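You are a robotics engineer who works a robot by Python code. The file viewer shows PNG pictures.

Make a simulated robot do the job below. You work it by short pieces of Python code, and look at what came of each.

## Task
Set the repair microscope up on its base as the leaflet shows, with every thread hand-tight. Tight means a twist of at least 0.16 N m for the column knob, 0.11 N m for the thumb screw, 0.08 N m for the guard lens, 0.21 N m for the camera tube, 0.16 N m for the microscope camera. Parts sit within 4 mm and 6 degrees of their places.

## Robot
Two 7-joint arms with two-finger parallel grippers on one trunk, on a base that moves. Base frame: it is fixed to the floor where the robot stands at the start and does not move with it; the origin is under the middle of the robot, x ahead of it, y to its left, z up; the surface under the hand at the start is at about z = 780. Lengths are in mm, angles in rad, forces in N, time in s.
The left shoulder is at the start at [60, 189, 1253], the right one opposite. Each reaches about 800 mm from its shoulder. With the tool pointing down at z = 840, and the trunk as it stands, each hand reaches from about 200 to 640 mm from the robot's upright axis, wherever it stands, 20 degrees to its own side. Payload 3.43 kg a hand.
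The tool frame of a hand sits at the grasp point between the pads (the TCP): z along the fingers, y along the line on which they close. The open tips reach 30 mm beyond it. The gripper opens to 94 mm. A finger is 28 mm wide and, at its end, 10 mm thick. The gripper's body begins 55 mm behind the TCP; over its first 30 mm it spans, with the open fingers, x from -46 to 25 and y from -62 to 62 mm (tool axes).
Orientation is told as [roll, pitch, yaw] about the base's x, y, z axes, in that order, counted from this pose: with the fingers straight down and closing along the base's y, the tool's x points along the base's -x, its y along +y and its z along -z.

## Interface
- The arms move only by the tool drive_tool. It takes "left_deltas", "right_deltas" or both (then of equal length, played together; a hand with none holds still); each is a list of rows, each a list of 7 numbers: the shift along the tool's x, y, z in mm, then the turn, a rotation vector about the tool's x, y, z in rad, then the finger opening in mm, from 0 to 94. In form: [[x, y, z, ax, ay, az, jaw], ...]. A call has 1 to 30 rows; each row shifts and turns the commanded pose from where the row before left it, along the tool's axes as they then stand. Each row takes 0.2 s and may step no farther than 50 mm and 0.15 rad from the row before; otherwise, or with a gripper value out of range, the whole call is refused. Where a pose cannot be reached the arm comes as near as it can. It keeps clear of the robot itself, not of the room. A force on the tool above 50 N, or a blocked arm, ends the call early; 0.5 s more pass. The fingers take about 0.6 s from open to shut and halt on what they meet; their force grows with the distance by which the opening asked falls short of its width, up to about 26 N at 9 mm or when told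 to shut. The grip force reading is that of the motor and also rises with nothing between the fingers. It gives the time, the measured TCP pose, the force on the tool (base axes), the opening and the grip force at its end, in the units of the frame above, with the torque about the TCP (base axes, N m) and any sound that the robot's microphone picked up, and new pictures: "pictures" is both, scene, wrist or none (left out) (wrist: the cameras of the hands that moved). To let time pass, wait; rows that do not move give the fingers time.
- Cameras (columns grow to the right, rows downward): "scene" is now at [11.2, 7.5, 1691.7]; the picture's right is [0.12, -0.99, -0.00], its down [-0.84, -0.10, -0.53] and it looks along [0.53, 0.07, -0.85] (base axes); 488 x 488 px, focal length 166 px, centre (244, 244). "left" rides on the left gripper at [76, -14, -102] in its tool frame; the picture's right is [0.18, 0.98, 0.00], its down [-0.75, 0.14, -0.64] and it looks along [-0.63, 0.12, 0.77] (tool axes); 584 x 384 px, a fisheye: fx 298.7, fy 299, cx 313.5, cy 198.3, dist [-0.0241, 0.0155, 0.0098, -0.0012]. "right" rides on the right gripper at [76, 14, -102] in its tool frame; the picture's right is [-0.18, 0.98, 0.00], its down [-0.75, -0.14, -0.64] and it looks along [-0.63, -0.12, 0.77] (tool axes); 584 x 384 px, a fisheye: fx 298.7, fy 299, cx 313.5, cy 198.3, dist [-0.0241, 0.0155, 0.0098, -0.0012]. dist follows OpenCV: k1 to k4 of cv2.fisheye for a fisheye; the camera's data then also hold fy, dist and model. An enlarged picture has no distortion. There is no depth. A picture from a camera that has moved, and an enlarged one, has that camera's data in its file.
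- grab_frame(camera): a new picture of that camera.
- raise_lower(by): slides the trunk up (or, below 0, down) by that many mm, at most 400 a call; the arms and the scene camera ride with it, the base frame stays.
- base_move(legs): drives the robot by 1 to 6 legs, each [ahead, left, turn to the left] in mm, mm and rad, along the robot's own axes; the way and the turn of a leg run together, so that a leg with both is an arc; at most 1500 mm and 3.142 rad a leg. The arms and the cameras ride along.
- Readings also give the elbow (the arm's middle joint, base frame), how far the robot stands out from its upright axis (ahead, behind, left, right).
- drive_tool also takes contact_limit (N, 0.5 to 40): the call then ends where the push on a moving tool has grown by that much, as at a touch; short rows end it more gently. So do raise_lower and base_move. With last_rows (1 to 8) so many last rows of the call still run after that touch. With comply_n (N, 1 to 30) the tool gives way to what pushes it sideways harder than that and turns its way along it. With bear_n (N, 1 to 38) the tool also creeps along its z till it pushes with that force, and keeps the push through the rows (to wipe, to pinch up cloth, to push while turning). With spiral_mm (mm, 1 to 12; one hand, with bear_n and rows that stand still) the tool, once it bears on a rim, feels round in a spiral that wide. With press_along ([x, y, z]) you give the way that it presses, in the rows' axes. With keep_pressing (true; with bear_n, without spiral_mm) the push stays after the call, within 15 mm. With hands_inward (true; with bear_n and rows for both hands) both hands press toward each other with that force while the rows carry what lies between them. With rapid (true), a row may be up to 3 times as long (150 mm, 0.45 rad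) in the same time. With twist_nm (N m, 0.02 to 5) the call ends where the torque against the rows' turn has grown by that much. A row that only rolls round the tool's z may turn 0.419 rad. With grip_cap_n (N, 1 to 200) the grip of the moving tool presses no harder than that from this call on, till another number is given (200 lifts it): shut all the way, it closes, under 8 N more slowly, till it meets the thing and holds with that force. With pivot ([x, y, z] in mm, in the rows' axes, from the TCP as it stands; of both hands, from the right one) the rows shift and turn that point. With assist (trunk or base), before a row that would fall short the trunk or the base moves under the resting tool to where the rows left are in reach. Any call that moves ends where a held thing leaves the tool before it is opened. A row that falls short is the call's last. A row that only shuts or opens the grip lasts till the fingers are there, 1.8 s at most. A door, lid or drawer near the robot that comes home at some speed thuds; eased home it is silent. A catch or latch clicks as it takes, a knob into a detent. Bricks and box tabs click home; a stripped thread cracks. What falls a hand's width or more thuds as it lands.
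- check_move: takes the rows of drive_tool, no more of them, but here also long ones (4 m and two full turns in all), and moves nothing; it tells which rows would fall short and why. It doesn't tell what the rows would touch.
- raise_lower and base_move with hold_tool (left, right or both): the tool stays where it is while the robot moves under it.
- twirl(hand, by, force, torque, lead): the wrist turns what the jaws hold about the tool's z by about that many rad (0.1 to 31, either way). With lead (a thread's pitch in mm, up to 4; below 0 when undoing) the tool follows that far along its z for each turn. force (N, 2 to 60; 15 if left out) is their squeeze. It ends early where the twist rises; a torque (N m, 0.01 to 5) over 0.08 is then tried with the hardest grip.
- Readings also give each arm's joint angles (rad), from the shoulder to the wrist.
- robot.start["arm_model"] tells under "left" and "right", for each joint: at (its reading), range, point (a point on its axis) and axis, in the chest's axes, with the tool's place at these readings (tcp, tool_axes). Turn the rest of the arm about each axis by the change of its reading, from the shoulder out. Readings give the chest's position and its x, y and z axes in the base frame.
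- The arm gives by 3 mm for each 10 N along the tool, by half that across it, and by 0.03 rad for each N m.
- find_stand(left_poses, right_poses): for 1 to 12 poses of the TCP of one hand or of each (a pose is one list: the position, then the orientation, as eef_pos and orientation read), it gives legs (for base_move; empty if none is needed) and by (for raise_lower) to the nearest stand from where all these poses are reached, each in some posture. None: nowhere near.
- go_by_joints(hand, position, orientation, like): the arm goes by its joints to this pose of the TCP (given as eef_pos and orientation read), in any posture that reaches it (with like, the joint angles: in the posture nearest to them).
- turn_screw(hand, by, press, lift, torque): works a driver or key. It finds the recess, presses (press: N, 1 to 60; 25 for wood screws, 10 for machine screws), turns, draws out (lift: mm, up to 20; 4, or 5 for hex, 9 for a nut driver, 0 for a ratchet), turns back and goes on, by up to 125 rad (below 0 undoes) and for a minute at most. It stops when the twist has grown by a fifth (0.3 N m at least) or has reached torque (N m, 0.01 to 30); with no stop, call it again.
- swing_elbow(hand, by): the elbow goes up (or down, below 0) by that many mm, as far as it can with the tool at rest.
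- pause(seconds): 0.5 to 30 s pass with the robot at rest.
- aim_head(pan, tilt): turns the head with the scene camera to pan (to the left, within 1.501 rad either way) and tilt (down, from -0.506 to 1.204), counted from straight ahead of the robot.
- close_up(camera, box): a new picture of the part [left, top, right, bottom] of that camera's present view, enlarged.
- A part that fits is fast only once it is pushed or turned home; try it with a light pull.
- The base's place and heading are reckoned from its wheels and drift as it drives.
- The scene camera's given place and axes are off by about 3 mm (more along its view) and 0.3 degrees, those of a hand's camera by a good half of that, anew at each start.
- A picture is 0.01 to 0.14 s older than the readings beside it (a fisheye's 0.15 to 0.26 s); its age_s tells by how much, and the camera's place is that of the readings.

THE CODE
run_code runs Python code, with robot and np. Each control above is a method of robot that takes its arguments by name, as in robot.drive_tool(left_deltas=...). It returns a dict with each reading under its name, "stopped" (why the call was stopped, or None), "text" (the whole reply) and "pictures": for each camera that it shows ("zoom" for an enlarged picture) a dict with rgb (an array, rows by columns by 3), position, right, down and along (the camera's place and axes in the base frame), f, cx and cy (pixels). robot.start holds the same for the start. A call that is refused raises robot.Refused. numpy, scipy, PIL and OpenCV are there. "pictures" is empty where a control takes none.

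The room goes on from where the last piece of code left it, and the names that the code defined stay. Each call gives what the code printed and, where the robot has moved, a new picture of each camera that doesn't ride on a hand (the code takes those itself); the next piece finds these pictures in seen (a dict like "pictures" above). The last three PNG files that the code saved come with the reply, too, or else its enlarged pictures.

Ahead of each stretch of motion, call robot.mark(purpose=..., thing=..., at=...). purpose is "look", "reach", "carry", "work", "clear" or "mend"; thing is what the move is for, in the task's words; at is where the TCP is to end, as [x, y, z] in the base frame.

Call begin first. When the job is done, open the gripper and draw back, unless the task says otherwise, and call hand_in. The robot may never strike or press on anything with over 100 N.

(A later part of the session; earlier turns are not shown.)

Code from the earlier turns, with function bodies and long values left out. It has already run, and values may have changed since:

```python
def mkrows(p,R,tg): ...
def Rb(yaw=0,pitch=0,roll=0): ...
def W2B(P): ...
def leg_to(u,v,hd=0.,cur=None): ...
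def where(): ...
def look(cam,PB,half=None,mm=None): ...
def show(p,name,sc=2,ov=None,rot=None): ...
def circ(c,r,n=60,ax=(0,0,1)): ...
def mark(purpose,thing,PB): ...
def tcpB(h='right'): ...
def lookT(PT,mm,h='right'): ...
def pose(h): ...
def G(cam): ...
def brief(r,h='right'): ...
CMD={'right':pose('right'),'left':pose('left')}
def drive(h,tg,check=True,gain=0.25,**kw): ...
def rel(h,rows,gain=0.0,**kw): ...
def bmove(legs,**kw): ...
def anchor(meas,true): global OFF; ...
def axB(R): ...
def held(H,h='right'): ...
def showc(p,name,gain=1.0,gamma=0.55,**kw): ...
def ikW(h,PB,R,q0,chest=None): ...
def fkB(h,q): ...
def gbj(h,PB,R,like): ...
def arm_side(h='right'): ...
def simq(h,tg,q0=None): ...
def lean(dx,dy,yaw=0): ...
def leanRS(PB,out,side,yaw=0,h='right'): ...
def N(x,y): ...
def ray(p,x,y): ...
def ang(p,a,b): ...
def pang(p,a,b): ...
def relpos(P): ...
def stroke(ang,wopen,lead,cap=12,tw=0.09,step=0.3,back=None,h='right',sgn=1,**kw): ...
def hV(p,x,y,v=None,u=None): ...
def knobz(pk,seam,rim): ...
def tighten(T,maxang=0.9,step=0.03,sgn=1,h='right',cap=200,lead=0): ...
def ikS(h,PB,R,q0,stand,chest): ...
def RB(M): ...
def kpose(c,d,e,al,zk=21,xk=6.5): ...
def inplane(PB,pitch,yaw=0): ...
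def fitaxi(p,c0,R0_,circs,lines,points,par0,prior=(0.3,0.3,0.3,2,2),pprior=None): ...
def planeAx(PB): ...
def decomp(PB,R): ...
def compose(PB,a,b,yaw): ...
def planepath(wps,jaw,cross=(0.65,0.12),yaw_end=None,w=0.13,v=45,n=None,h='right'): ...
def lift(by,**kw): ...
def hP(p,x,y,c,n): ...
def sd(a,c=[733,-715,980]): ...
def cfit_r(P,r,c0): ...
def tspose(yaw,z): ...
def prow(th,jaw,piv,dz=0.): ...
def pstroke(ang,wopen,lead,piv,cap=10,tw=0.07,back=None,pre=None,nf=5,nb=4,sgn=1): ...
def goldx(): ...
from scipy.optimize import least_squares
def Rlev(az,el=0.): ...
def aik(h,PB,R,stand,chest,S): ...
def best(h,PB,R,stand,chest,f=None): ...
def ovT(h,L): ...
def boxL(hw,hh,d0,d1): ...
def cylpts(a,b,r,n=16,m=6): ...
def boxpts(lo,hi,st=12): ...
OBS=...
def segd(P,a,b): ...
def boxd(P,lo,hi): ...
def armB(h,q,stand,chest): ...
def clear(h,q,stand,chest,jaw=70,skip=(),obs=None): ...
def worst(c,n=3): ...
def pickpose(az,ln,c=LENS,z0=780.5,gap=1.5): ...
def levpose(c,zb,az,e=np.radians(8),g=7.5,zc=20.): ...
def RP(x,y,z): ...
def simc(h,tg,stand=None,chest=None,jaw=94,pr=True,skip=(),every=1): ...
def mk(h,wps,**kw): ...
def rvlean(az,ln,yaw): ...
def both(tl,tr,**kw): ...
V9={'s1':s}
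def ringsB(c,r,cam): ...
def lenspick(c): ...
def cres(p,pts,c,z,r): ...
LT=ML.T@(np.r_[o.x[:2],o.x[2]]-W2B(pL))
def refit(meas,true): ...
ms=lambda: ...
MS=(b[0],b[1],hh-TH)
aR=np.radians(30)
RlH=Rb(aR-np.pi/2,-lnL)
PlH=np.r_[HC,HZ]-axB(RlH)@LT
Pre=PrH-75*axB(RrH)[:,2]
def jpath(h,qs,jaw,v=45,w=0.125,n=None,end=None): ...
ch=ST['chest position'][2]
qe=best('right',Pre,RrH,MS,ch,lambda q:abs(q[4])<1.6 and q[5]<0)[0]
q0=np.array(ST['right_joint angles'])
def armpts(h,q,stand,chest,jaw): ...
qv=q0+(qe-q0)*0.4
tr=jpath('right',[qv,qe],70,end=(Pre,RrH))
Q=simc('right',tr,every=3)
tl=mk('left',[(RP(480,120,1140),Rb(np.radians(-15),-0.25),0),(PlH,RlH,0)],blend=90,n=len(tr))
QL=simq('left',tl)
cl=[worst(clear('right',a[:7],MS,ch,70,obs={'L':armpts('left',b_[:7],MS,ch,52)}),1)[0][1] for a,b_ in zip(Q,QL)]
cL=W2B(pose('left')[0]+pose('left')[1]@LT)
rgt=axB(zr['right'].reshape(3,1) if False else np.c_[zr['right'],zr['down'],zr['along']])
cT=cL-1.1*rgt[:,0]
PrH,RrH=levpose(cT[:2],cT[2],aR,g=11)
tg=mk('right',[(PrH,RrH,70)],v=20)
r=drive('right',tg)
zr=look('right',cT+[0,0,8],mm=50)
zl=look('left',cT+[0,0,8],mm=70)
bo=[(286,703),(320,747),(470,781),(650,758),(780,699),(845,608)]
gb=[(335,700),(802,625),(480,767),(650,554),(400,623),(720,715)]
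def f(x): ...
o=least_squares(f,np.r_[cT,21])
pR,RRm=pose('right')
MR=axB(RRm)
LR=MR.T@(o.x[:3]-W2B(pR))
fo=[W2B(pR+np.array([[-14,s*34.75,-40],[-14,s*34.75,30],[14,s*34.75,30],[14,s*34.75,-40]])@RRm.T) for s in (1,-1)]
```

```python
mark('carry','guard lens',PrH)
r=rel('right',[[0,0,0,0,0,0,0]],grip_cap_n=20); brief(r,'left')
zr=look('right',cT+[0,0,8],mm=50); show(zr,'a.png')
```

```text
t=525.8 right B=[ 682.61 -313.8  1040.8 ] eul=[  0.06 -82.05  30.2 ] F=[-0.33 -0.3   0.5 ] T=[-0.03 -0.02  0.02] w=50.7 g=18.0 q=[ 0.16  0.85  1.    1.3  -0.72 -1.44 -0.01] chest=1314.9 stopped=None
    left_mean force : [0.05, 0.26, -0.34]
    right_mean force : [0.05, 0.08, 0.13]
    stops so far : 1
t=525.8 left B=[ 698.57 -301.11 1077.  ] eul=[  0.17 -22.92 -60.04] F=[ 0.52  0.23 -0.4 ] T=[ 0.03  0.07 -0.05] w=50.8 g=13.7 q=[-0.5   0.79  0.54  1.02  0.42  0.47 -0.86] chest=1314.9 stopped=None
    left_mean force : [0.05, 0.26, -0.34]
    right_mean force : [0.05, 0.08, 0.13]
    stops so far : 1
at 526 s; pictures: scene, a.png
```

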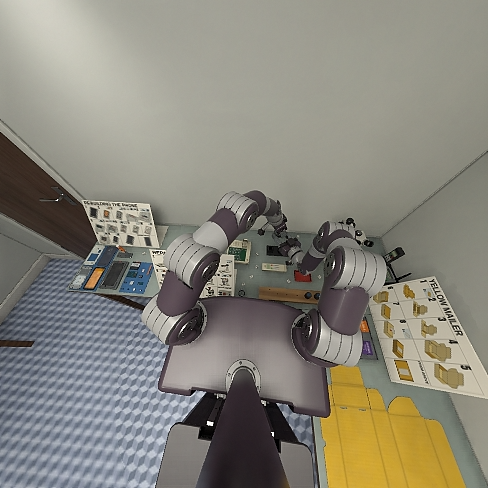

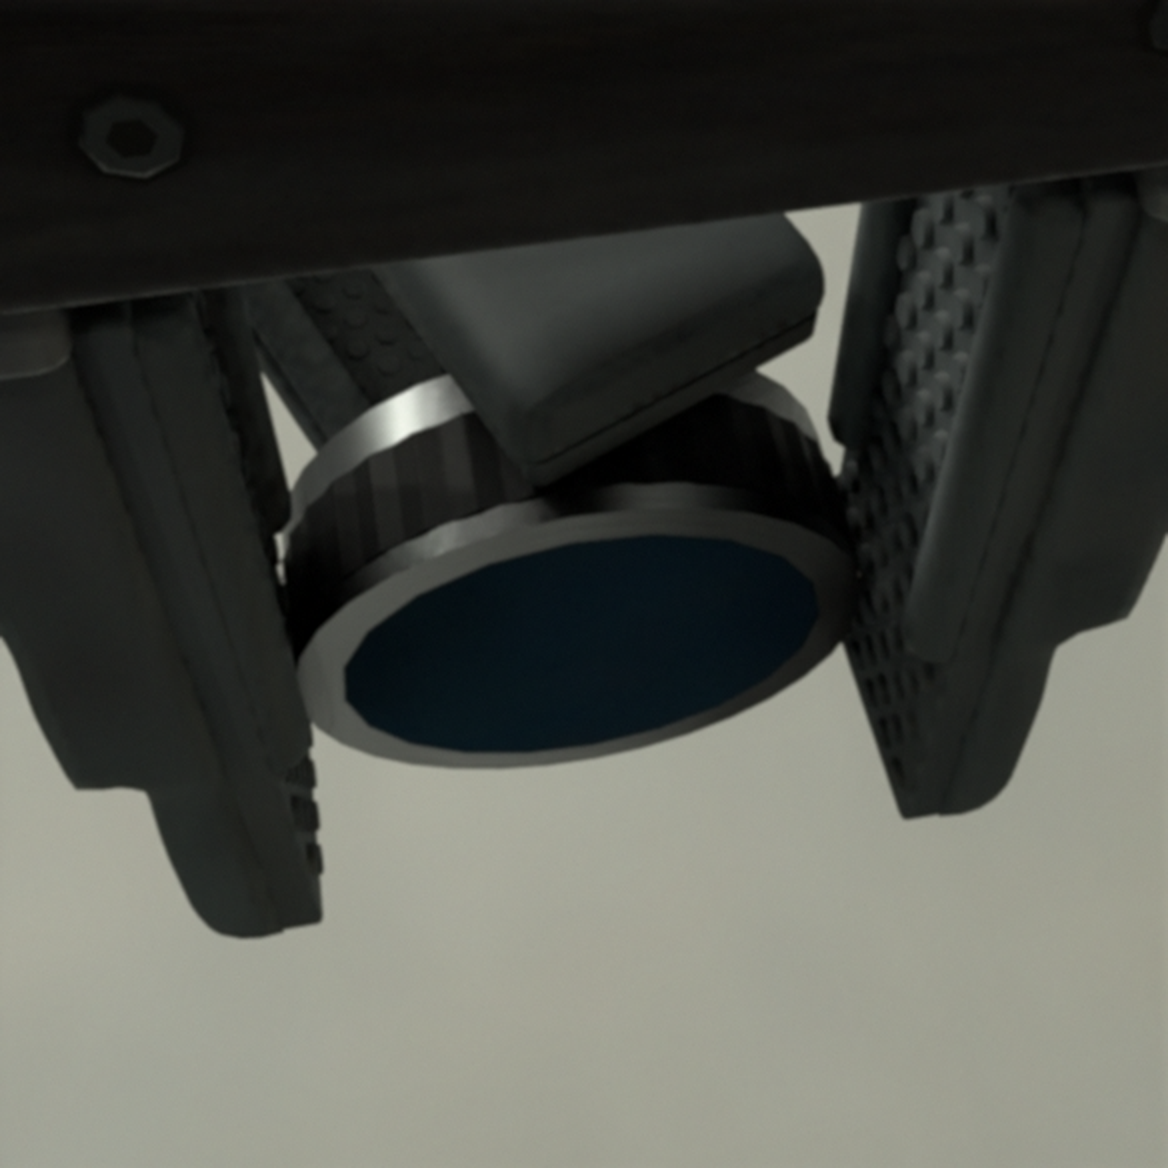

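```python
for h in ('left','right'): pass
WS=(454,-156,0.)
Pt,Rt=levpose((715,-575),945,np.radians(-80),g=11,zc=22)
qt=best('right',Pt,Rt,WS,ch,lambda q:abs(q[4])<1.7 and q[5]<0)[0]; print(qt)
pL=W2B(CMD['left'][0]); up=-axB(CMD['left'][1])[:,2]
tl=mk('left',[(pL+60*up,CMD['left'][1],66),(RP(430,130,1160),Rb(np.radians(-10),-0.2),66),(RP(270,440,1150),Rb(np.radians(45),-0.1),66)],blend=50)
tl=[(a,b,66) for a,b,c in tl]; print(len(tl))
QL=simc('left',tl,every=3)
n0=4
trj=jpath('right',[qt],0,n=len(tl)-n0); Q=simc('right',[(a,b,52) for a,b,c in trj],every=2)
print(np.round([np.degrees(np.arcsin(-axB(b)[2,2])) for a,b,c in trj],1), np.round([np.degrees(np.arcsin(axB(b)[2,1])) for a,b,c in trj],1))
tr=[(CMD['right'][0],CMD['right'][1],0)]*n0+trj; Q=simq('right',tr)
print([worst(clear('right',a[:7],MS,ch,52,obs={'L':armpts('left',b_[:7],MS,ch,66)}),1)[0][1] for a,b_ in zip(Q,QL)])
print(np.abs(np.array(mkrows(*CMD['right'],tr))).max(0))
```

```text
[ 0.05  1.2   1.14  1.22  1.31 -1.53  0.41]
18
0 [ 694. -293. 1096.] [-0.49  0.72  0.55  1.06  0.43  0.49 -0.86] [0.] [('leaf', 148, 'cam'), ('wall', 168, 'hous')]
3 [ 661. -211. 1140.] [-0.41  0.4   0.63  1.39  0.32  0.42 -0.61] [0.] [('leaf', 145, 'cam'), ('wall', 202, 'hous')]
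6 [ 623. -112. 1152.] [-0.27  0.2   0.65  1.67  0.12  0.38 -0.2 ] [0.] [('leaf', 102, 't2'), ('wall', 245, 'hous')]
9 [ 580.   -7. 1159.] [-0.05  0.04  0.68  1.87 -0.    0.37  0.04] [0.] [('leaf', 68, 't2'), ('wall', 301, 'hous')]
12 [ 525.  109. 1155.] [ 0.34 -0.06  0.71  2.    0.03  0.34 -0.02] [0.] [('leaf', 60, 't2'), ('wall', 341, 'hous')]
15 [ 471.  224. 1151.] [ 0.75 -0.01  0.7   1.94  0.03  0.4  -0.09] [0.] [('leaf', 65, 't2'), ('table', 339, 't1')]
17 [ 451.  267. 1150.] [ 0.89  0.05  0.68  1.88  0.01  0.43 -0.08] [0.] [('leaf', 74, 't2'), ('table', 338, 't1')]
0 [ 685. -325. 1034.] [ 0.16  0.87  1.01  1.29 -0.65 -1.45  0.  ] [0.] [('eyep', 151, 'cam'), ('tray', 156, 'cam')]
2 [ 685. -373. 1006.] [ 0.15  0.93  1.03  1.28 -0.34 -1.46  0.07] [0.] [('eyep', 129, 'cam'), ('tray', 136, 'cam')]
4 [ 665. -425.  979.] [ 0.13  0.98  1.05  1.27 -0.02 -1.48  0.13] [0.] [('eyep', 105, 'cam'), ('tray', 116, 'cam')]
6 [ 625. -477.  956.] [ 0.11  1.04  1.07  1.26  0.3  -1.49  0.2 ] [0.] [('eyep', 82, 'cam'), ('tray', 98, 'cam')]
8 [ 566. -521.  941.] [ 0.09  1.09  1.09  1.24  0.63 -1.5   0.27] [0.] [('eyep', 65, 'cam'), ('table', 91, 'cam')]
10 [ 493. -554.  937.] [ 0.07  1.14  1.12  1.22  0.96 -1.52  0.33] [0.] [('eyep', 42, 'cam'), ('table', 80, 'cam')]
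12 [ 422. -569.  945.] [ 0.05  1.19  1.15  1.21  1.25 -1.53  0.39] [0.] [('eyep', 40, 'cam'), ('table', 75, 'cam')]
13 [ 408. -571.  947.] [ 0.05  1.2   1.15  1.21  1.31 -1.53  0.4 ] [0.] [('eyep', 42, 'cam'), ('table', 75, 'cam')]
[ 8.5  9.8 11.3 12.9 14.4 15.7 16.7 17.1 16.9 16.  14.2 11.7  9.3  8. ] [ 1.3  3.7  5.6  6.9  7.6  7.7  7.3  6.4  5.2  3.8  2.3  1.1  0.3 -0. ]
[14, 27, 35, 52, 83, 130, 142, 132, 122, 113, 104, 96, 89, 82, 78, 74, 73, 73]
[14.1  40.41 10.88  0.16  0.05  0.07  0.  ]
at 526 s; pictures: none, as the robot has not moved
```

```python
Pt,Rt=levpose((715,-580),960,np.radians(-80),g=11,zc=22)
qt=best('right',Pt,Rt,WS,ch,lambda q:abs(q[4])<1.7 and q[5]<0)[0]
trj=jpath('right',[qt],0); tr=[(CMD['right'][0],CMD['right'][1],0)]*4+trj
tl2=mk('left',[(pL+60*up,CMD['left'][1],66),(RP(430,130,1160),Rb(np.radians(-10),-0.2),66),(RP(270,440,1150),Rb(np.radians(45),-0.1),66)],blend=50,n=len(tr))
tl2=[(a,b,66) for a,b,c in tl2]
Q=simq('right',tr); QL=simq('left',tl2)
cl=[worst(clear('right',a[:7],MS,ch,52,obs={'L':armpts('left',b_[:7],MS,ch,66)}),1)[0][1] for a,b_ in zip(Q,QL)]; print(cl)
print(min(worst(clear('right',a[:7],MS,ch,52),1)[0][1] for a in Q))
mark('clear','guard lens',RP(270,440,1150))
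r=rel('left',[[0,0,0,0,0,0,66]],grip_cap_n=200)
mark('carry','guard lens',Pt)
both(tl2,tr)
zr=lookT(LR,50); show(zr,'a.png'); V9['lh']=zr
```

```text
[14, 26, 30, 40, 58, 91, 130, 143, 137, 130, 124, 118, 112, 107, 102, 98, 94, 91, 89, 88, 88, 88]
42
t=526.4 left B=[ 698.73 -301.28 1076.9 ] eul=[  0.06 -22.8  -60.04] F=[0.84 1.07 0.3 ] T=[ 0.02 -0.01 -0.01] w=65.8 g=0.0 q=[-0.5   0.79  0.54  1.02  0.42  0.48 -0.85] chest=1314.9 stopped=None
    left_mean force : [0.11, 0.56, -0.35]
    right_mean force : [-0.14, -0.01, 0.36]
    stops so far : 1
every row is in reach
t=532.1 left B=[ 449.84  265.72 1150.2 ] eul=[ 0.11 -5.5  45.1 ] F=[-0.19  0.61 -0.5 ] T=[ 0.    0.   -0.01] w=65.8 g=0.1 q=[ 0.89  0.05  0.67  1.89  0.01  0.43 -0.08] chest=1315.3 stopped=None
    stops so far : 1
t=532.1 right B=[ 407.61 -574.42  961.5 ] eul=[  1.6  -82.1  -83.58] F=[ 0.32 -0.55  0.7 ] T=[ 0.03 -0.    0.  ] w=50.7 g=17.8 q=[ 0.07  1.12  1.18  1.25  1.29 -1.54  0.4 ] chest=1315.3 stopped=None
    stops so far : 1
at 532 s; pictures: scene, a.png
```

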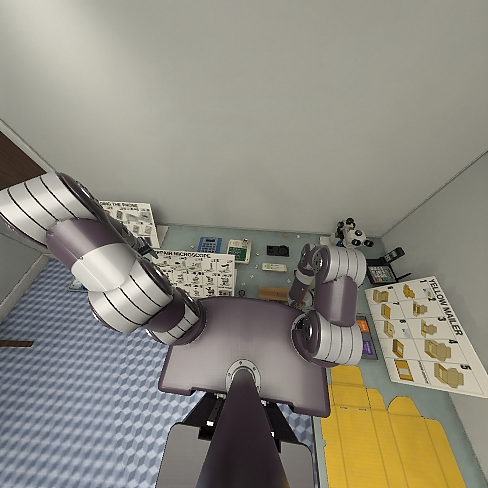

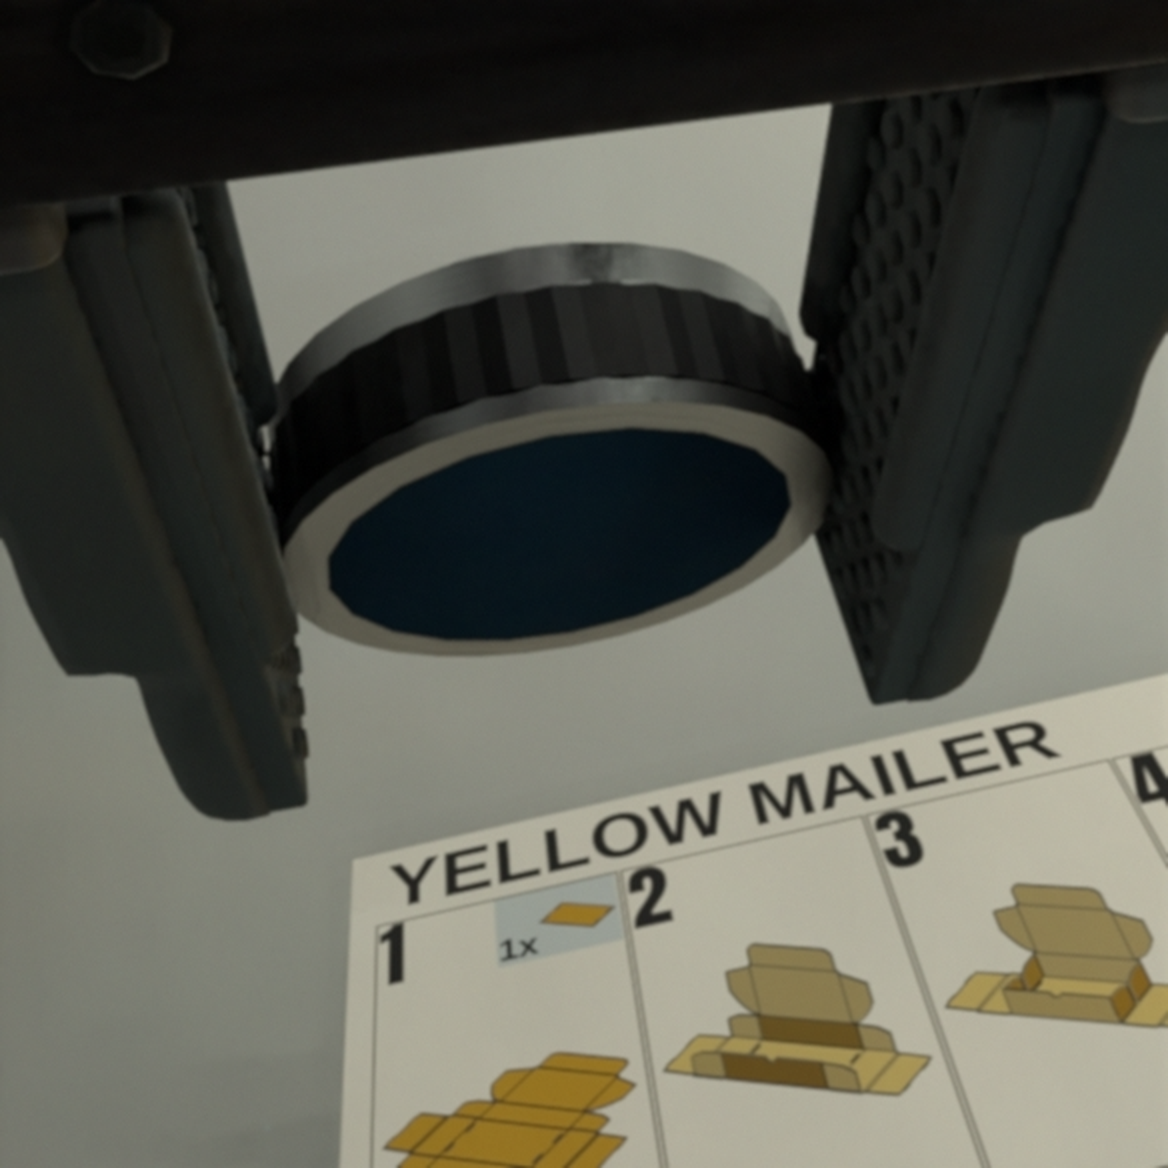

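```python
print(leg_to(454,-156,0))
r=bmove([leg_to(454,-156,0)])
ov=[circ([734,-715,898],49.3),circ([734,-715,802],27),[[643,-632,798],[643,-798,798],[885,-798,798],[885,-632,798],[643,-632,798]]]
show(G('right'),'a.png',ov=ov)
zr=look('right',[734,-715,900],mm=90); show(zr,'b.png',ov=ov); V9['ringA']=zr
show(G('left'),'c.png'); print(tcpB('right'))
```

```text
[288.79691756761855, 12.56034897608673, 0.03683151506587068]
t 534.6 stopped None robot at [ 448.26 -156.67] heading 0.01
[ 707.92 -555.54  961.11]
at 535 s; pictures: scene, a.png, b.png, c.png
```

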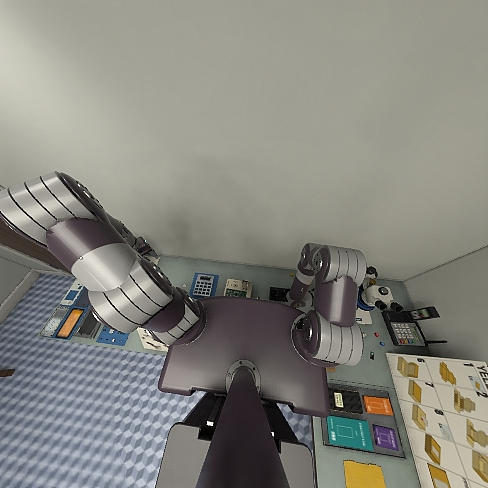

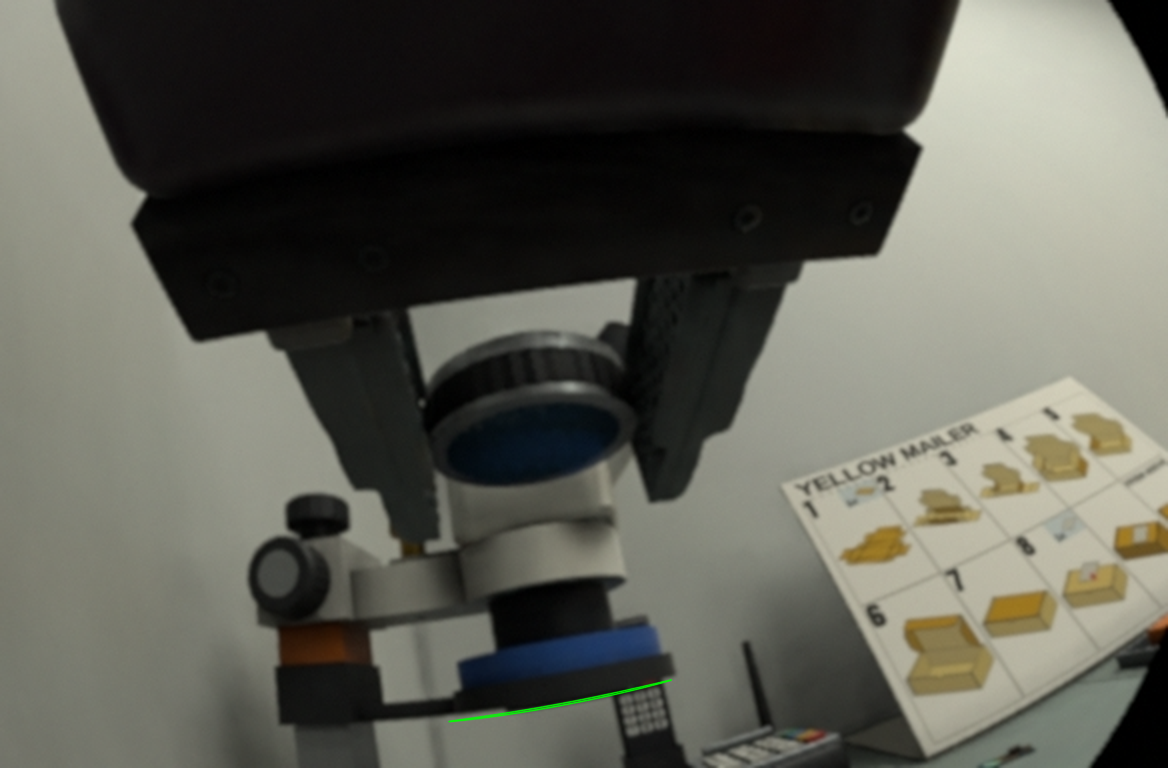

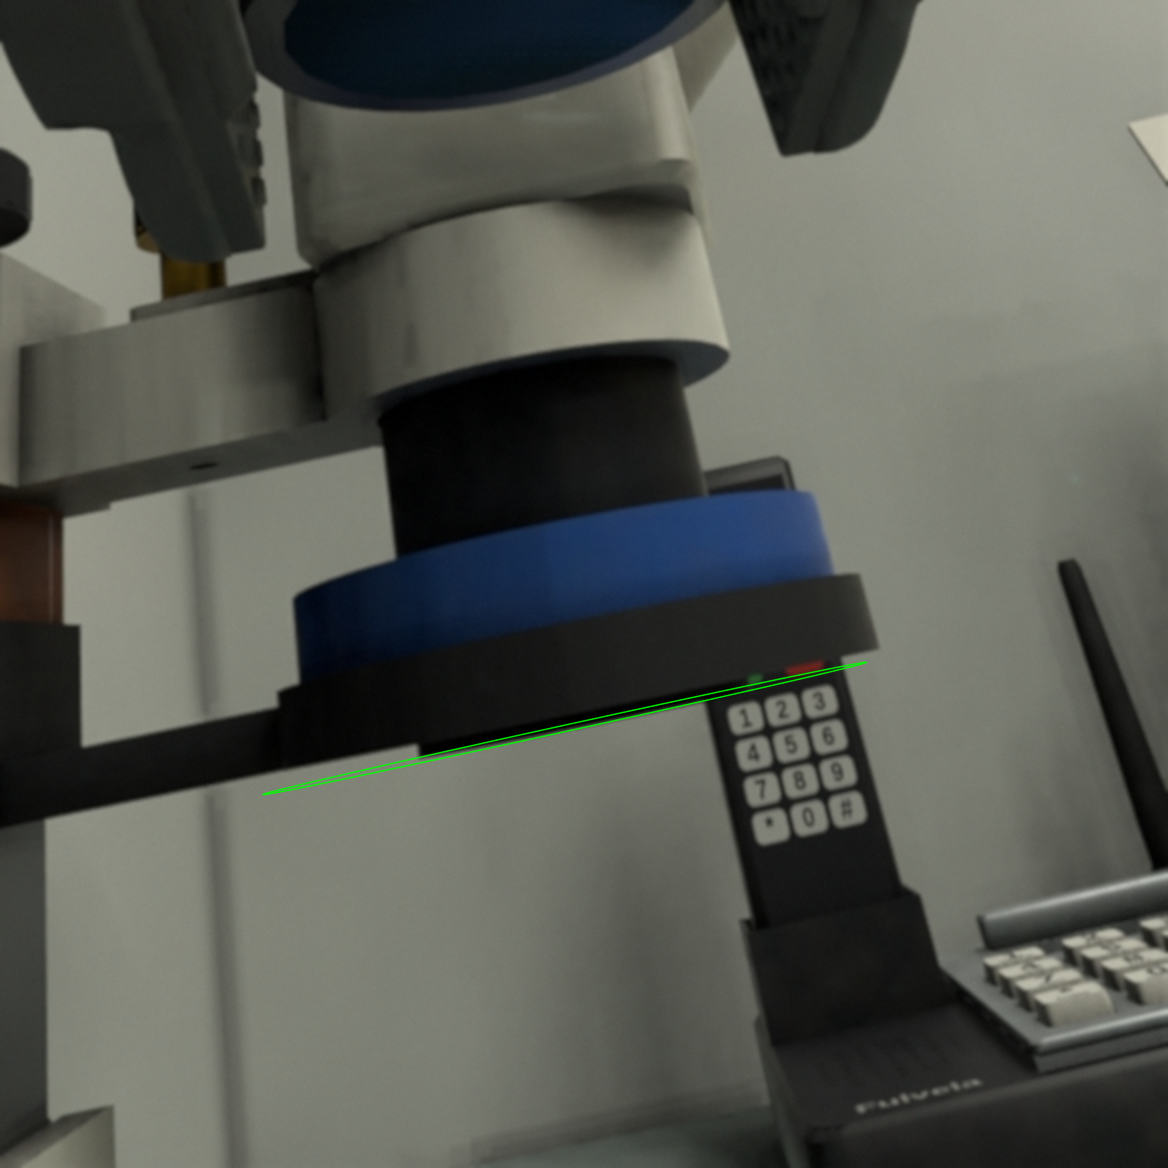

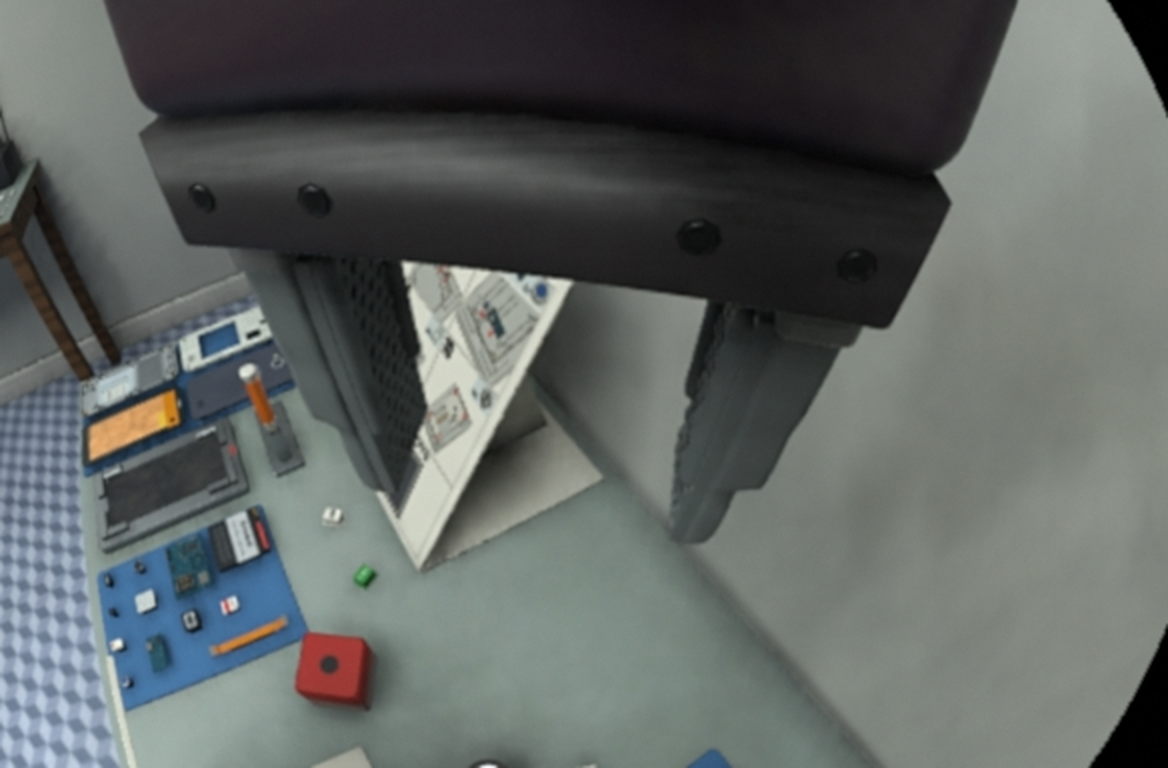

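```python
def rayB(p,x,y):
    o=W2B(p['position']); a=hV(p,x,y,v=o[1]-100) if abs(axB(np.c_[p['right'],p['down'],p['along']])[1,2])>0.3 else hV(p,x,y,u=o[0]+100); d=a-o
    d=d/np.linalg.norm(d)
    if d@axB(np.c_[p['right'],p['down'],p['along']])[:,2]<0: d=-d
    return o,d
def tang(p,pts,c):
    "signed horizontal distance of each ray from the vertical axis c, and the height where it passes"
    out=[]
    for x,y in pts:
        o,d=rayB(p,x,y); h=d[:2]/np.linalg.norm(d[:2]); e=np.array(c)-o[:2]; out.append((h[0]*e[1]-h[1]*e[0],o[2]+d[2]/np.linalg.norm(d[:2])*(e@h)))
    return np.array(out)
print('cam',W2B(zr['position']))
o=least_squares(lambda c: np.abs(tang(zr,[(277,692),(862,575),(878,648)],c)[:,0])-49.3,[734,-715]); print(o.x,o.fun); CA=o.x
print('ring',tang(zr,[(277,692),(282,765),(862,575),(878,648)],CA))
print('barrel',tang(zr,[(379,420),(397,555),(421,758),(677,362),(707,495)],CA))
print('blue',tang(zr,[(293,600),(814,495)],CA))
zh=V9['lh']
def cfitT(p,sets,x0,n0):
    "circles on one axis, seen in one picture; sets=[(pts,height,radius or None)]"
    M=axB(np.c_[p['right'],p['down'],p['along']]); o_=W2B(p['position'])
    Ds=[[rayB(p,x,y)[1] for x,y in pts] for pts,_,_ in sets]; nf=sum(r is None for _,_,r in sets)
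    def f(x):
        n=np.array(n0)+np.r_[x[3],x[4],0]; n/=np.linalg.norm(n); res=[]; k=5
        for D,(pts,h,r) in zip(Ds,sets):
            if r is None: r=x[k]; k+=1
            c=x[:3]+h*n; t=np.linspace(0,2*np.pi,1440); e=np.cross(n,[0,1,0.]); e/=np.linalg.norm(e); C=c+r*(np.outer(np.cos(t),e)+np.outer(np.sin(t),np.cross(n,e)))-o_
            for d in D:
                dist=np.linalg.norm(np.cross(C,d),axis=1); i=dist.argmin(); tg_=C[(i+1)%1440]-C[i-1]; nn=np.cross(d,tg_); nn/=np.linalg.norm(nn); res.append(C[i]@nn)
        return np.array(res)
    s=least_squares(f,np.r_[x0,0,0,[20.]*nf],diff_step=1e-4,x_scale=np.r_[1,1,1,.02,.02,[1.]*nf]); n=np.array(n0)+np.r_[s.x[3],s.x[4],0]
    return s.x[:3],n/np.linalg.norm(n),s.x[5:],np.abs(s.fun).max()
zh=lookT(LR,50); show(zh,'a.png'); V9['lh2']=zh
```

```text
cam [ 701.19 -443.02  900.38]
[ 731.18 -717.48] [-0.    0.34 -0.34]
ring [[-49.3  911.32]
 [-49.46 901.3 ]
 [ 49.64 910.1 ]
 [ 48.96 899.57]]
barrel [[-27.51 950.18]
 [-27.34 927.97]
 [-27.61 898.18]
 [ 27.75 949.7 ]
 [ 27.55 927.19]]
blue [[-45.45 924.05]
 [ 45.44 923.32]]
at 535 s; pictures: a.png
```

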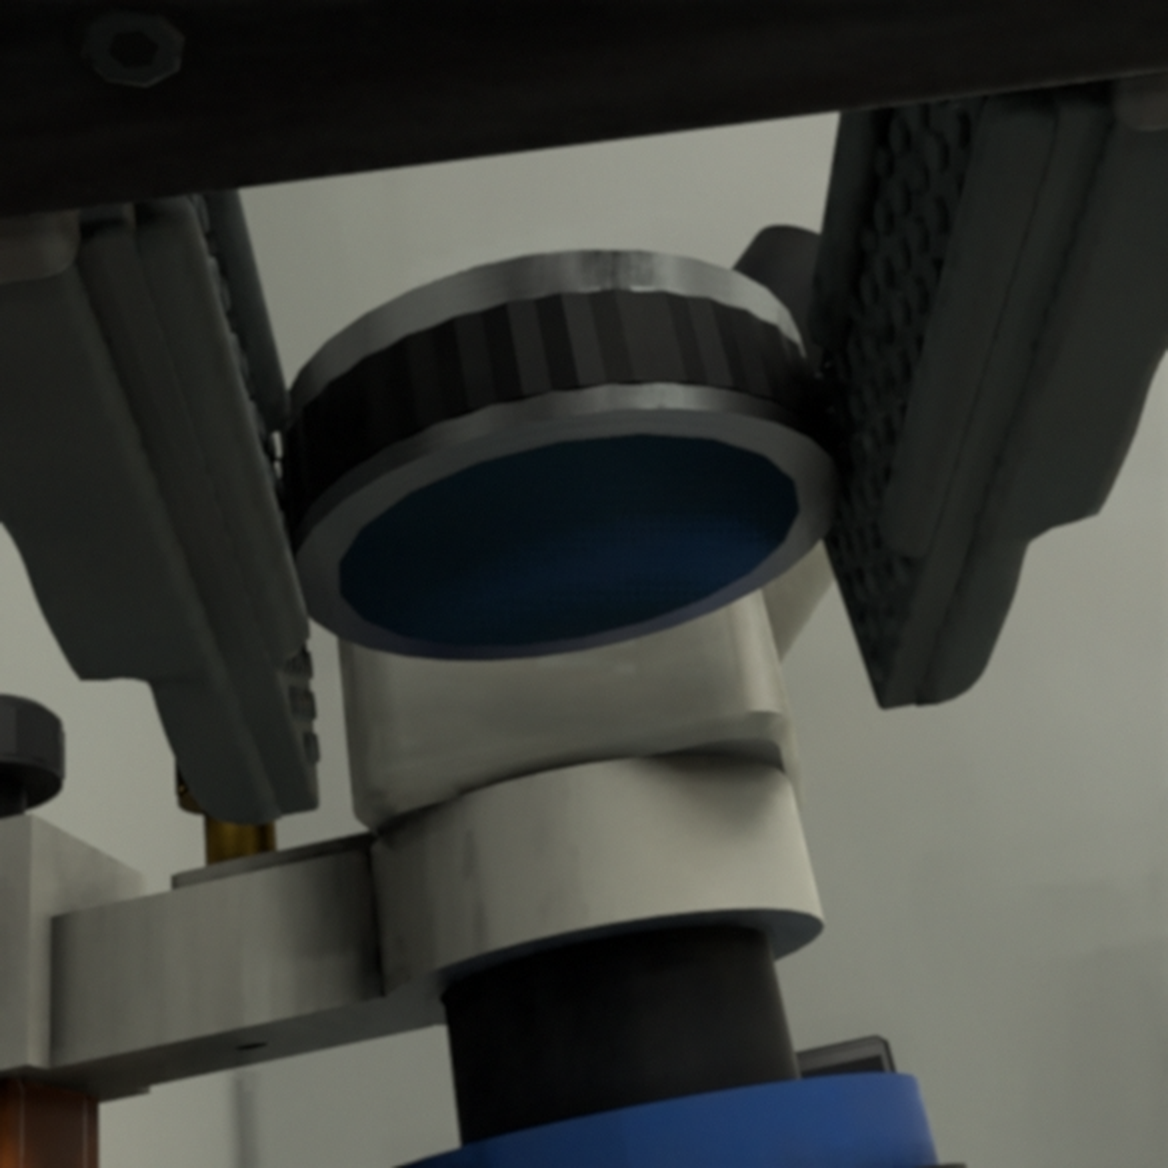

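```python
pR,RRm=pose('right'); MR=axB(RRm); c0=W2B(pR)+MR@LR
sets=[([(295,570),(330,630),(470,660),(650,635),(770,580),(835,490),(760,424),(650,409),(480,436),(360,493)],0,26.0),([(340,580),(480,642),(797,500),(640,434),(420,495),(700,599)],-0.2,None),([(620,250),(450,281),(330,342),(760,283)],16,26.0)]
c,n,rr,e=cfitT(zh,sets,c0,[0,0,1.]); print(c,n,rr,e)
LR=MR.T@(c-W2B(pR)); LN=MR.T@n; print('LR',LR,'LN',LN,'elev',np.degrees(np.arctan2(-LN[2],-LN[0])),'g',(LR[0]+14)/-LN[0])
show(zh,'a.png',ov=[circ(c,26),circ(c+16*n,26)])
anchor(CA,(734,-715)); where()
```

```text
[ 712.01 -577.89  962.03] [-0.    0.01  1.  ] [21.8] 0.43145289575215373
LR [-4.04  0.1  22.39] LN [-0.99 -0.   -0.14] elev 8.308022867265965 g 10.062477708066885
OFF [19.09 21.53]
robot at [ 451.08 -154.19] heading 0.01
at 535 s; pictures: a.png
```

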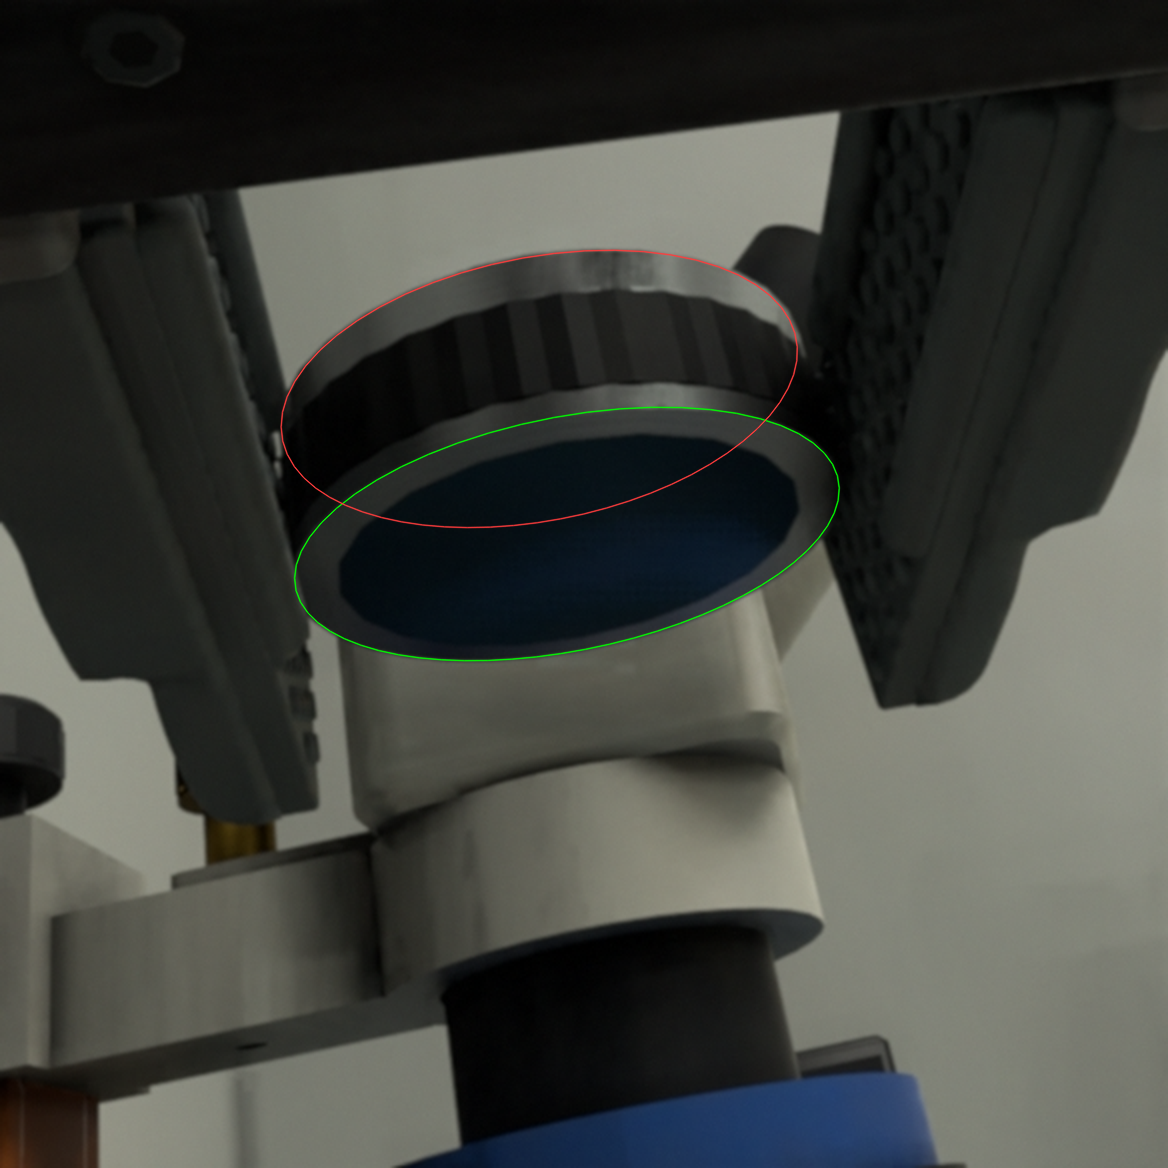

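```python
EL=np.radians(8.3)
def lpose(c,az,e=None,lr=None):
    R=Rb(np.radians(az),-(np.pi/2-(EL if e is None else e))); return np.array(c,float)-axB(R)@(LR if lr is None else lr),R
OBS['holder']=boxpts([715,-395,790],[795,-250,812]); OBS['ring']=np.r_[cylpts([734,-715,900],[734,-715,922],49.3,48,3),cylpts([734,-715,900],[734,-715,901],40,48,1),cylpts([734,-715,898.2],[734,-715,899],27.5,48,1),boxpts([783,-725,901],[830,-705,911],8)]
P1,R1=lpose([742,-620,879],-96)
for h in ('left','right'): CMD[h]=pose(h)
tg=mk('right',[(P1+[-4,8,30],R1,0),(P1,R1,0)],v=25,blend=25); Q=simc('right',[(a,b,52) for a,b,c in tg])
mark('carry','guard lens',lpose([734,-715,879],-108)[0])
r=drive('right',tg); brief(r)
zr=look('right',[734,-715,898],mm=70); show(zr,'a.png',ov=[circ([734,-715,898.2],27.5),circ([734,-715,900.3],49.3)]); V9['ringB']=zr
zs=look('scene',[750,-520,800],mm=140); show(zs,'b.png')
```

```text
0 [ 715. -559.  953.] [ 0.09  1.17  1.14  1.2   1.32 -1.52  0.35] [0.] [('holder', 57, 'cam'), ('table', 80, 'cam')]
1 [ 725. -570.  936.] [ 0.12  1.24  1.06  1.11  1.37 -1.48  0.27] [0.] [('holder', 50, 'cam'), ('table', 64, 'cam')]
2 [ 734. -582.  920.] [ 0.16  1.33  0.98  1.01  1.43 -1.45  0.18] [0.] [('table', 48, 'cam'), ('holder', 49, 'cam')]
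3 [ 741. -591.  901.] [ 0.19  1.43  0.9   0.92  1.48 -1.43  0.11] [0.] [('table', 30, 'cam'), ('ring', 45, 't1')]
4 [ 743. -595.  886.] [ 0.2   1.51  0.86  0.85  1.46 -1.43  0.08] [0.] [('table', 14, 'cam'), ('ring', 42, 't1')]
5 [ 744. -597.  878.] [ 0.21  1.55  0.84  0.83  1.46 -1.43  0.07] [0.2] [('table', 7, 'cam'), ('ring', 42, 't1')]
t=536.1 right B=[ 744.48 -599.99  879.2 ] eul=[ -0.29 -81.76 -95.56] F=[ 0.84 -0.33  0.3 ] T=[ 0.02  0.   -0.01] w=50.7 g=18.8 q=[ 0.21  1.54  0.84  0.84  1.45 -1.43  0.07] chest=1315.5 stopped=None
    stops so far : 1
at 536 s; pictures: scene, a.png, b.png
```

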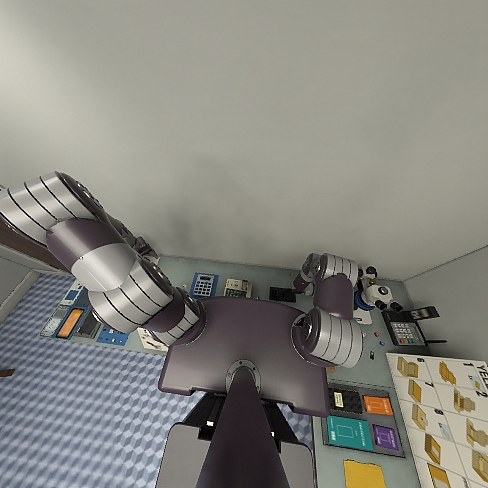

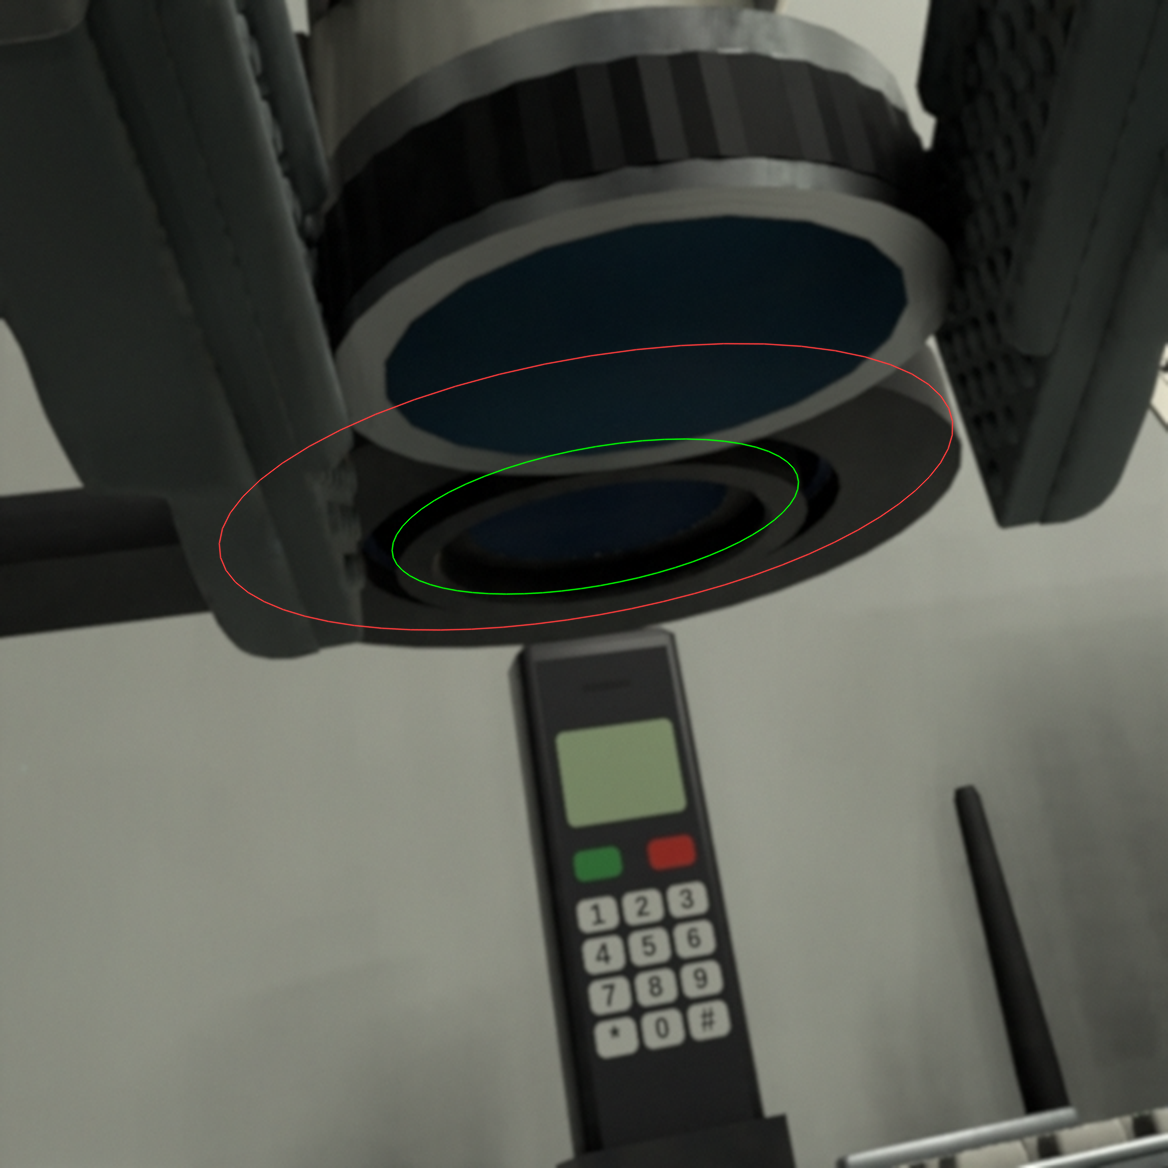

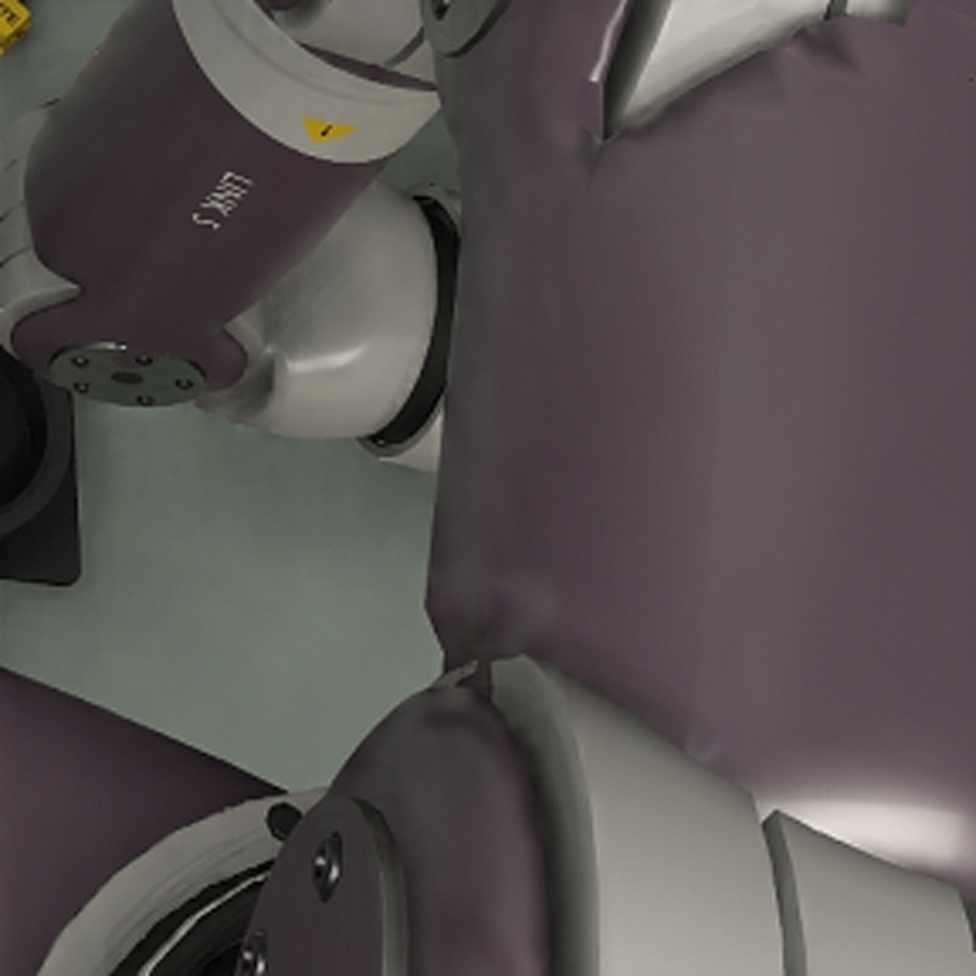

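```python
zr=look('right',[734,-715,896],mm=42); showc(zr,'a.png',gain=1.6,gamma=0.55); V9['ringC']=zr
zr2=look('right',[790,-715,880],mm=110); showc(zr2,'b.png',gain=1.0,gamma=0.7); V9['ringD']=zr2
```

```text
at 536 s; pictures: a.png, b.png
```

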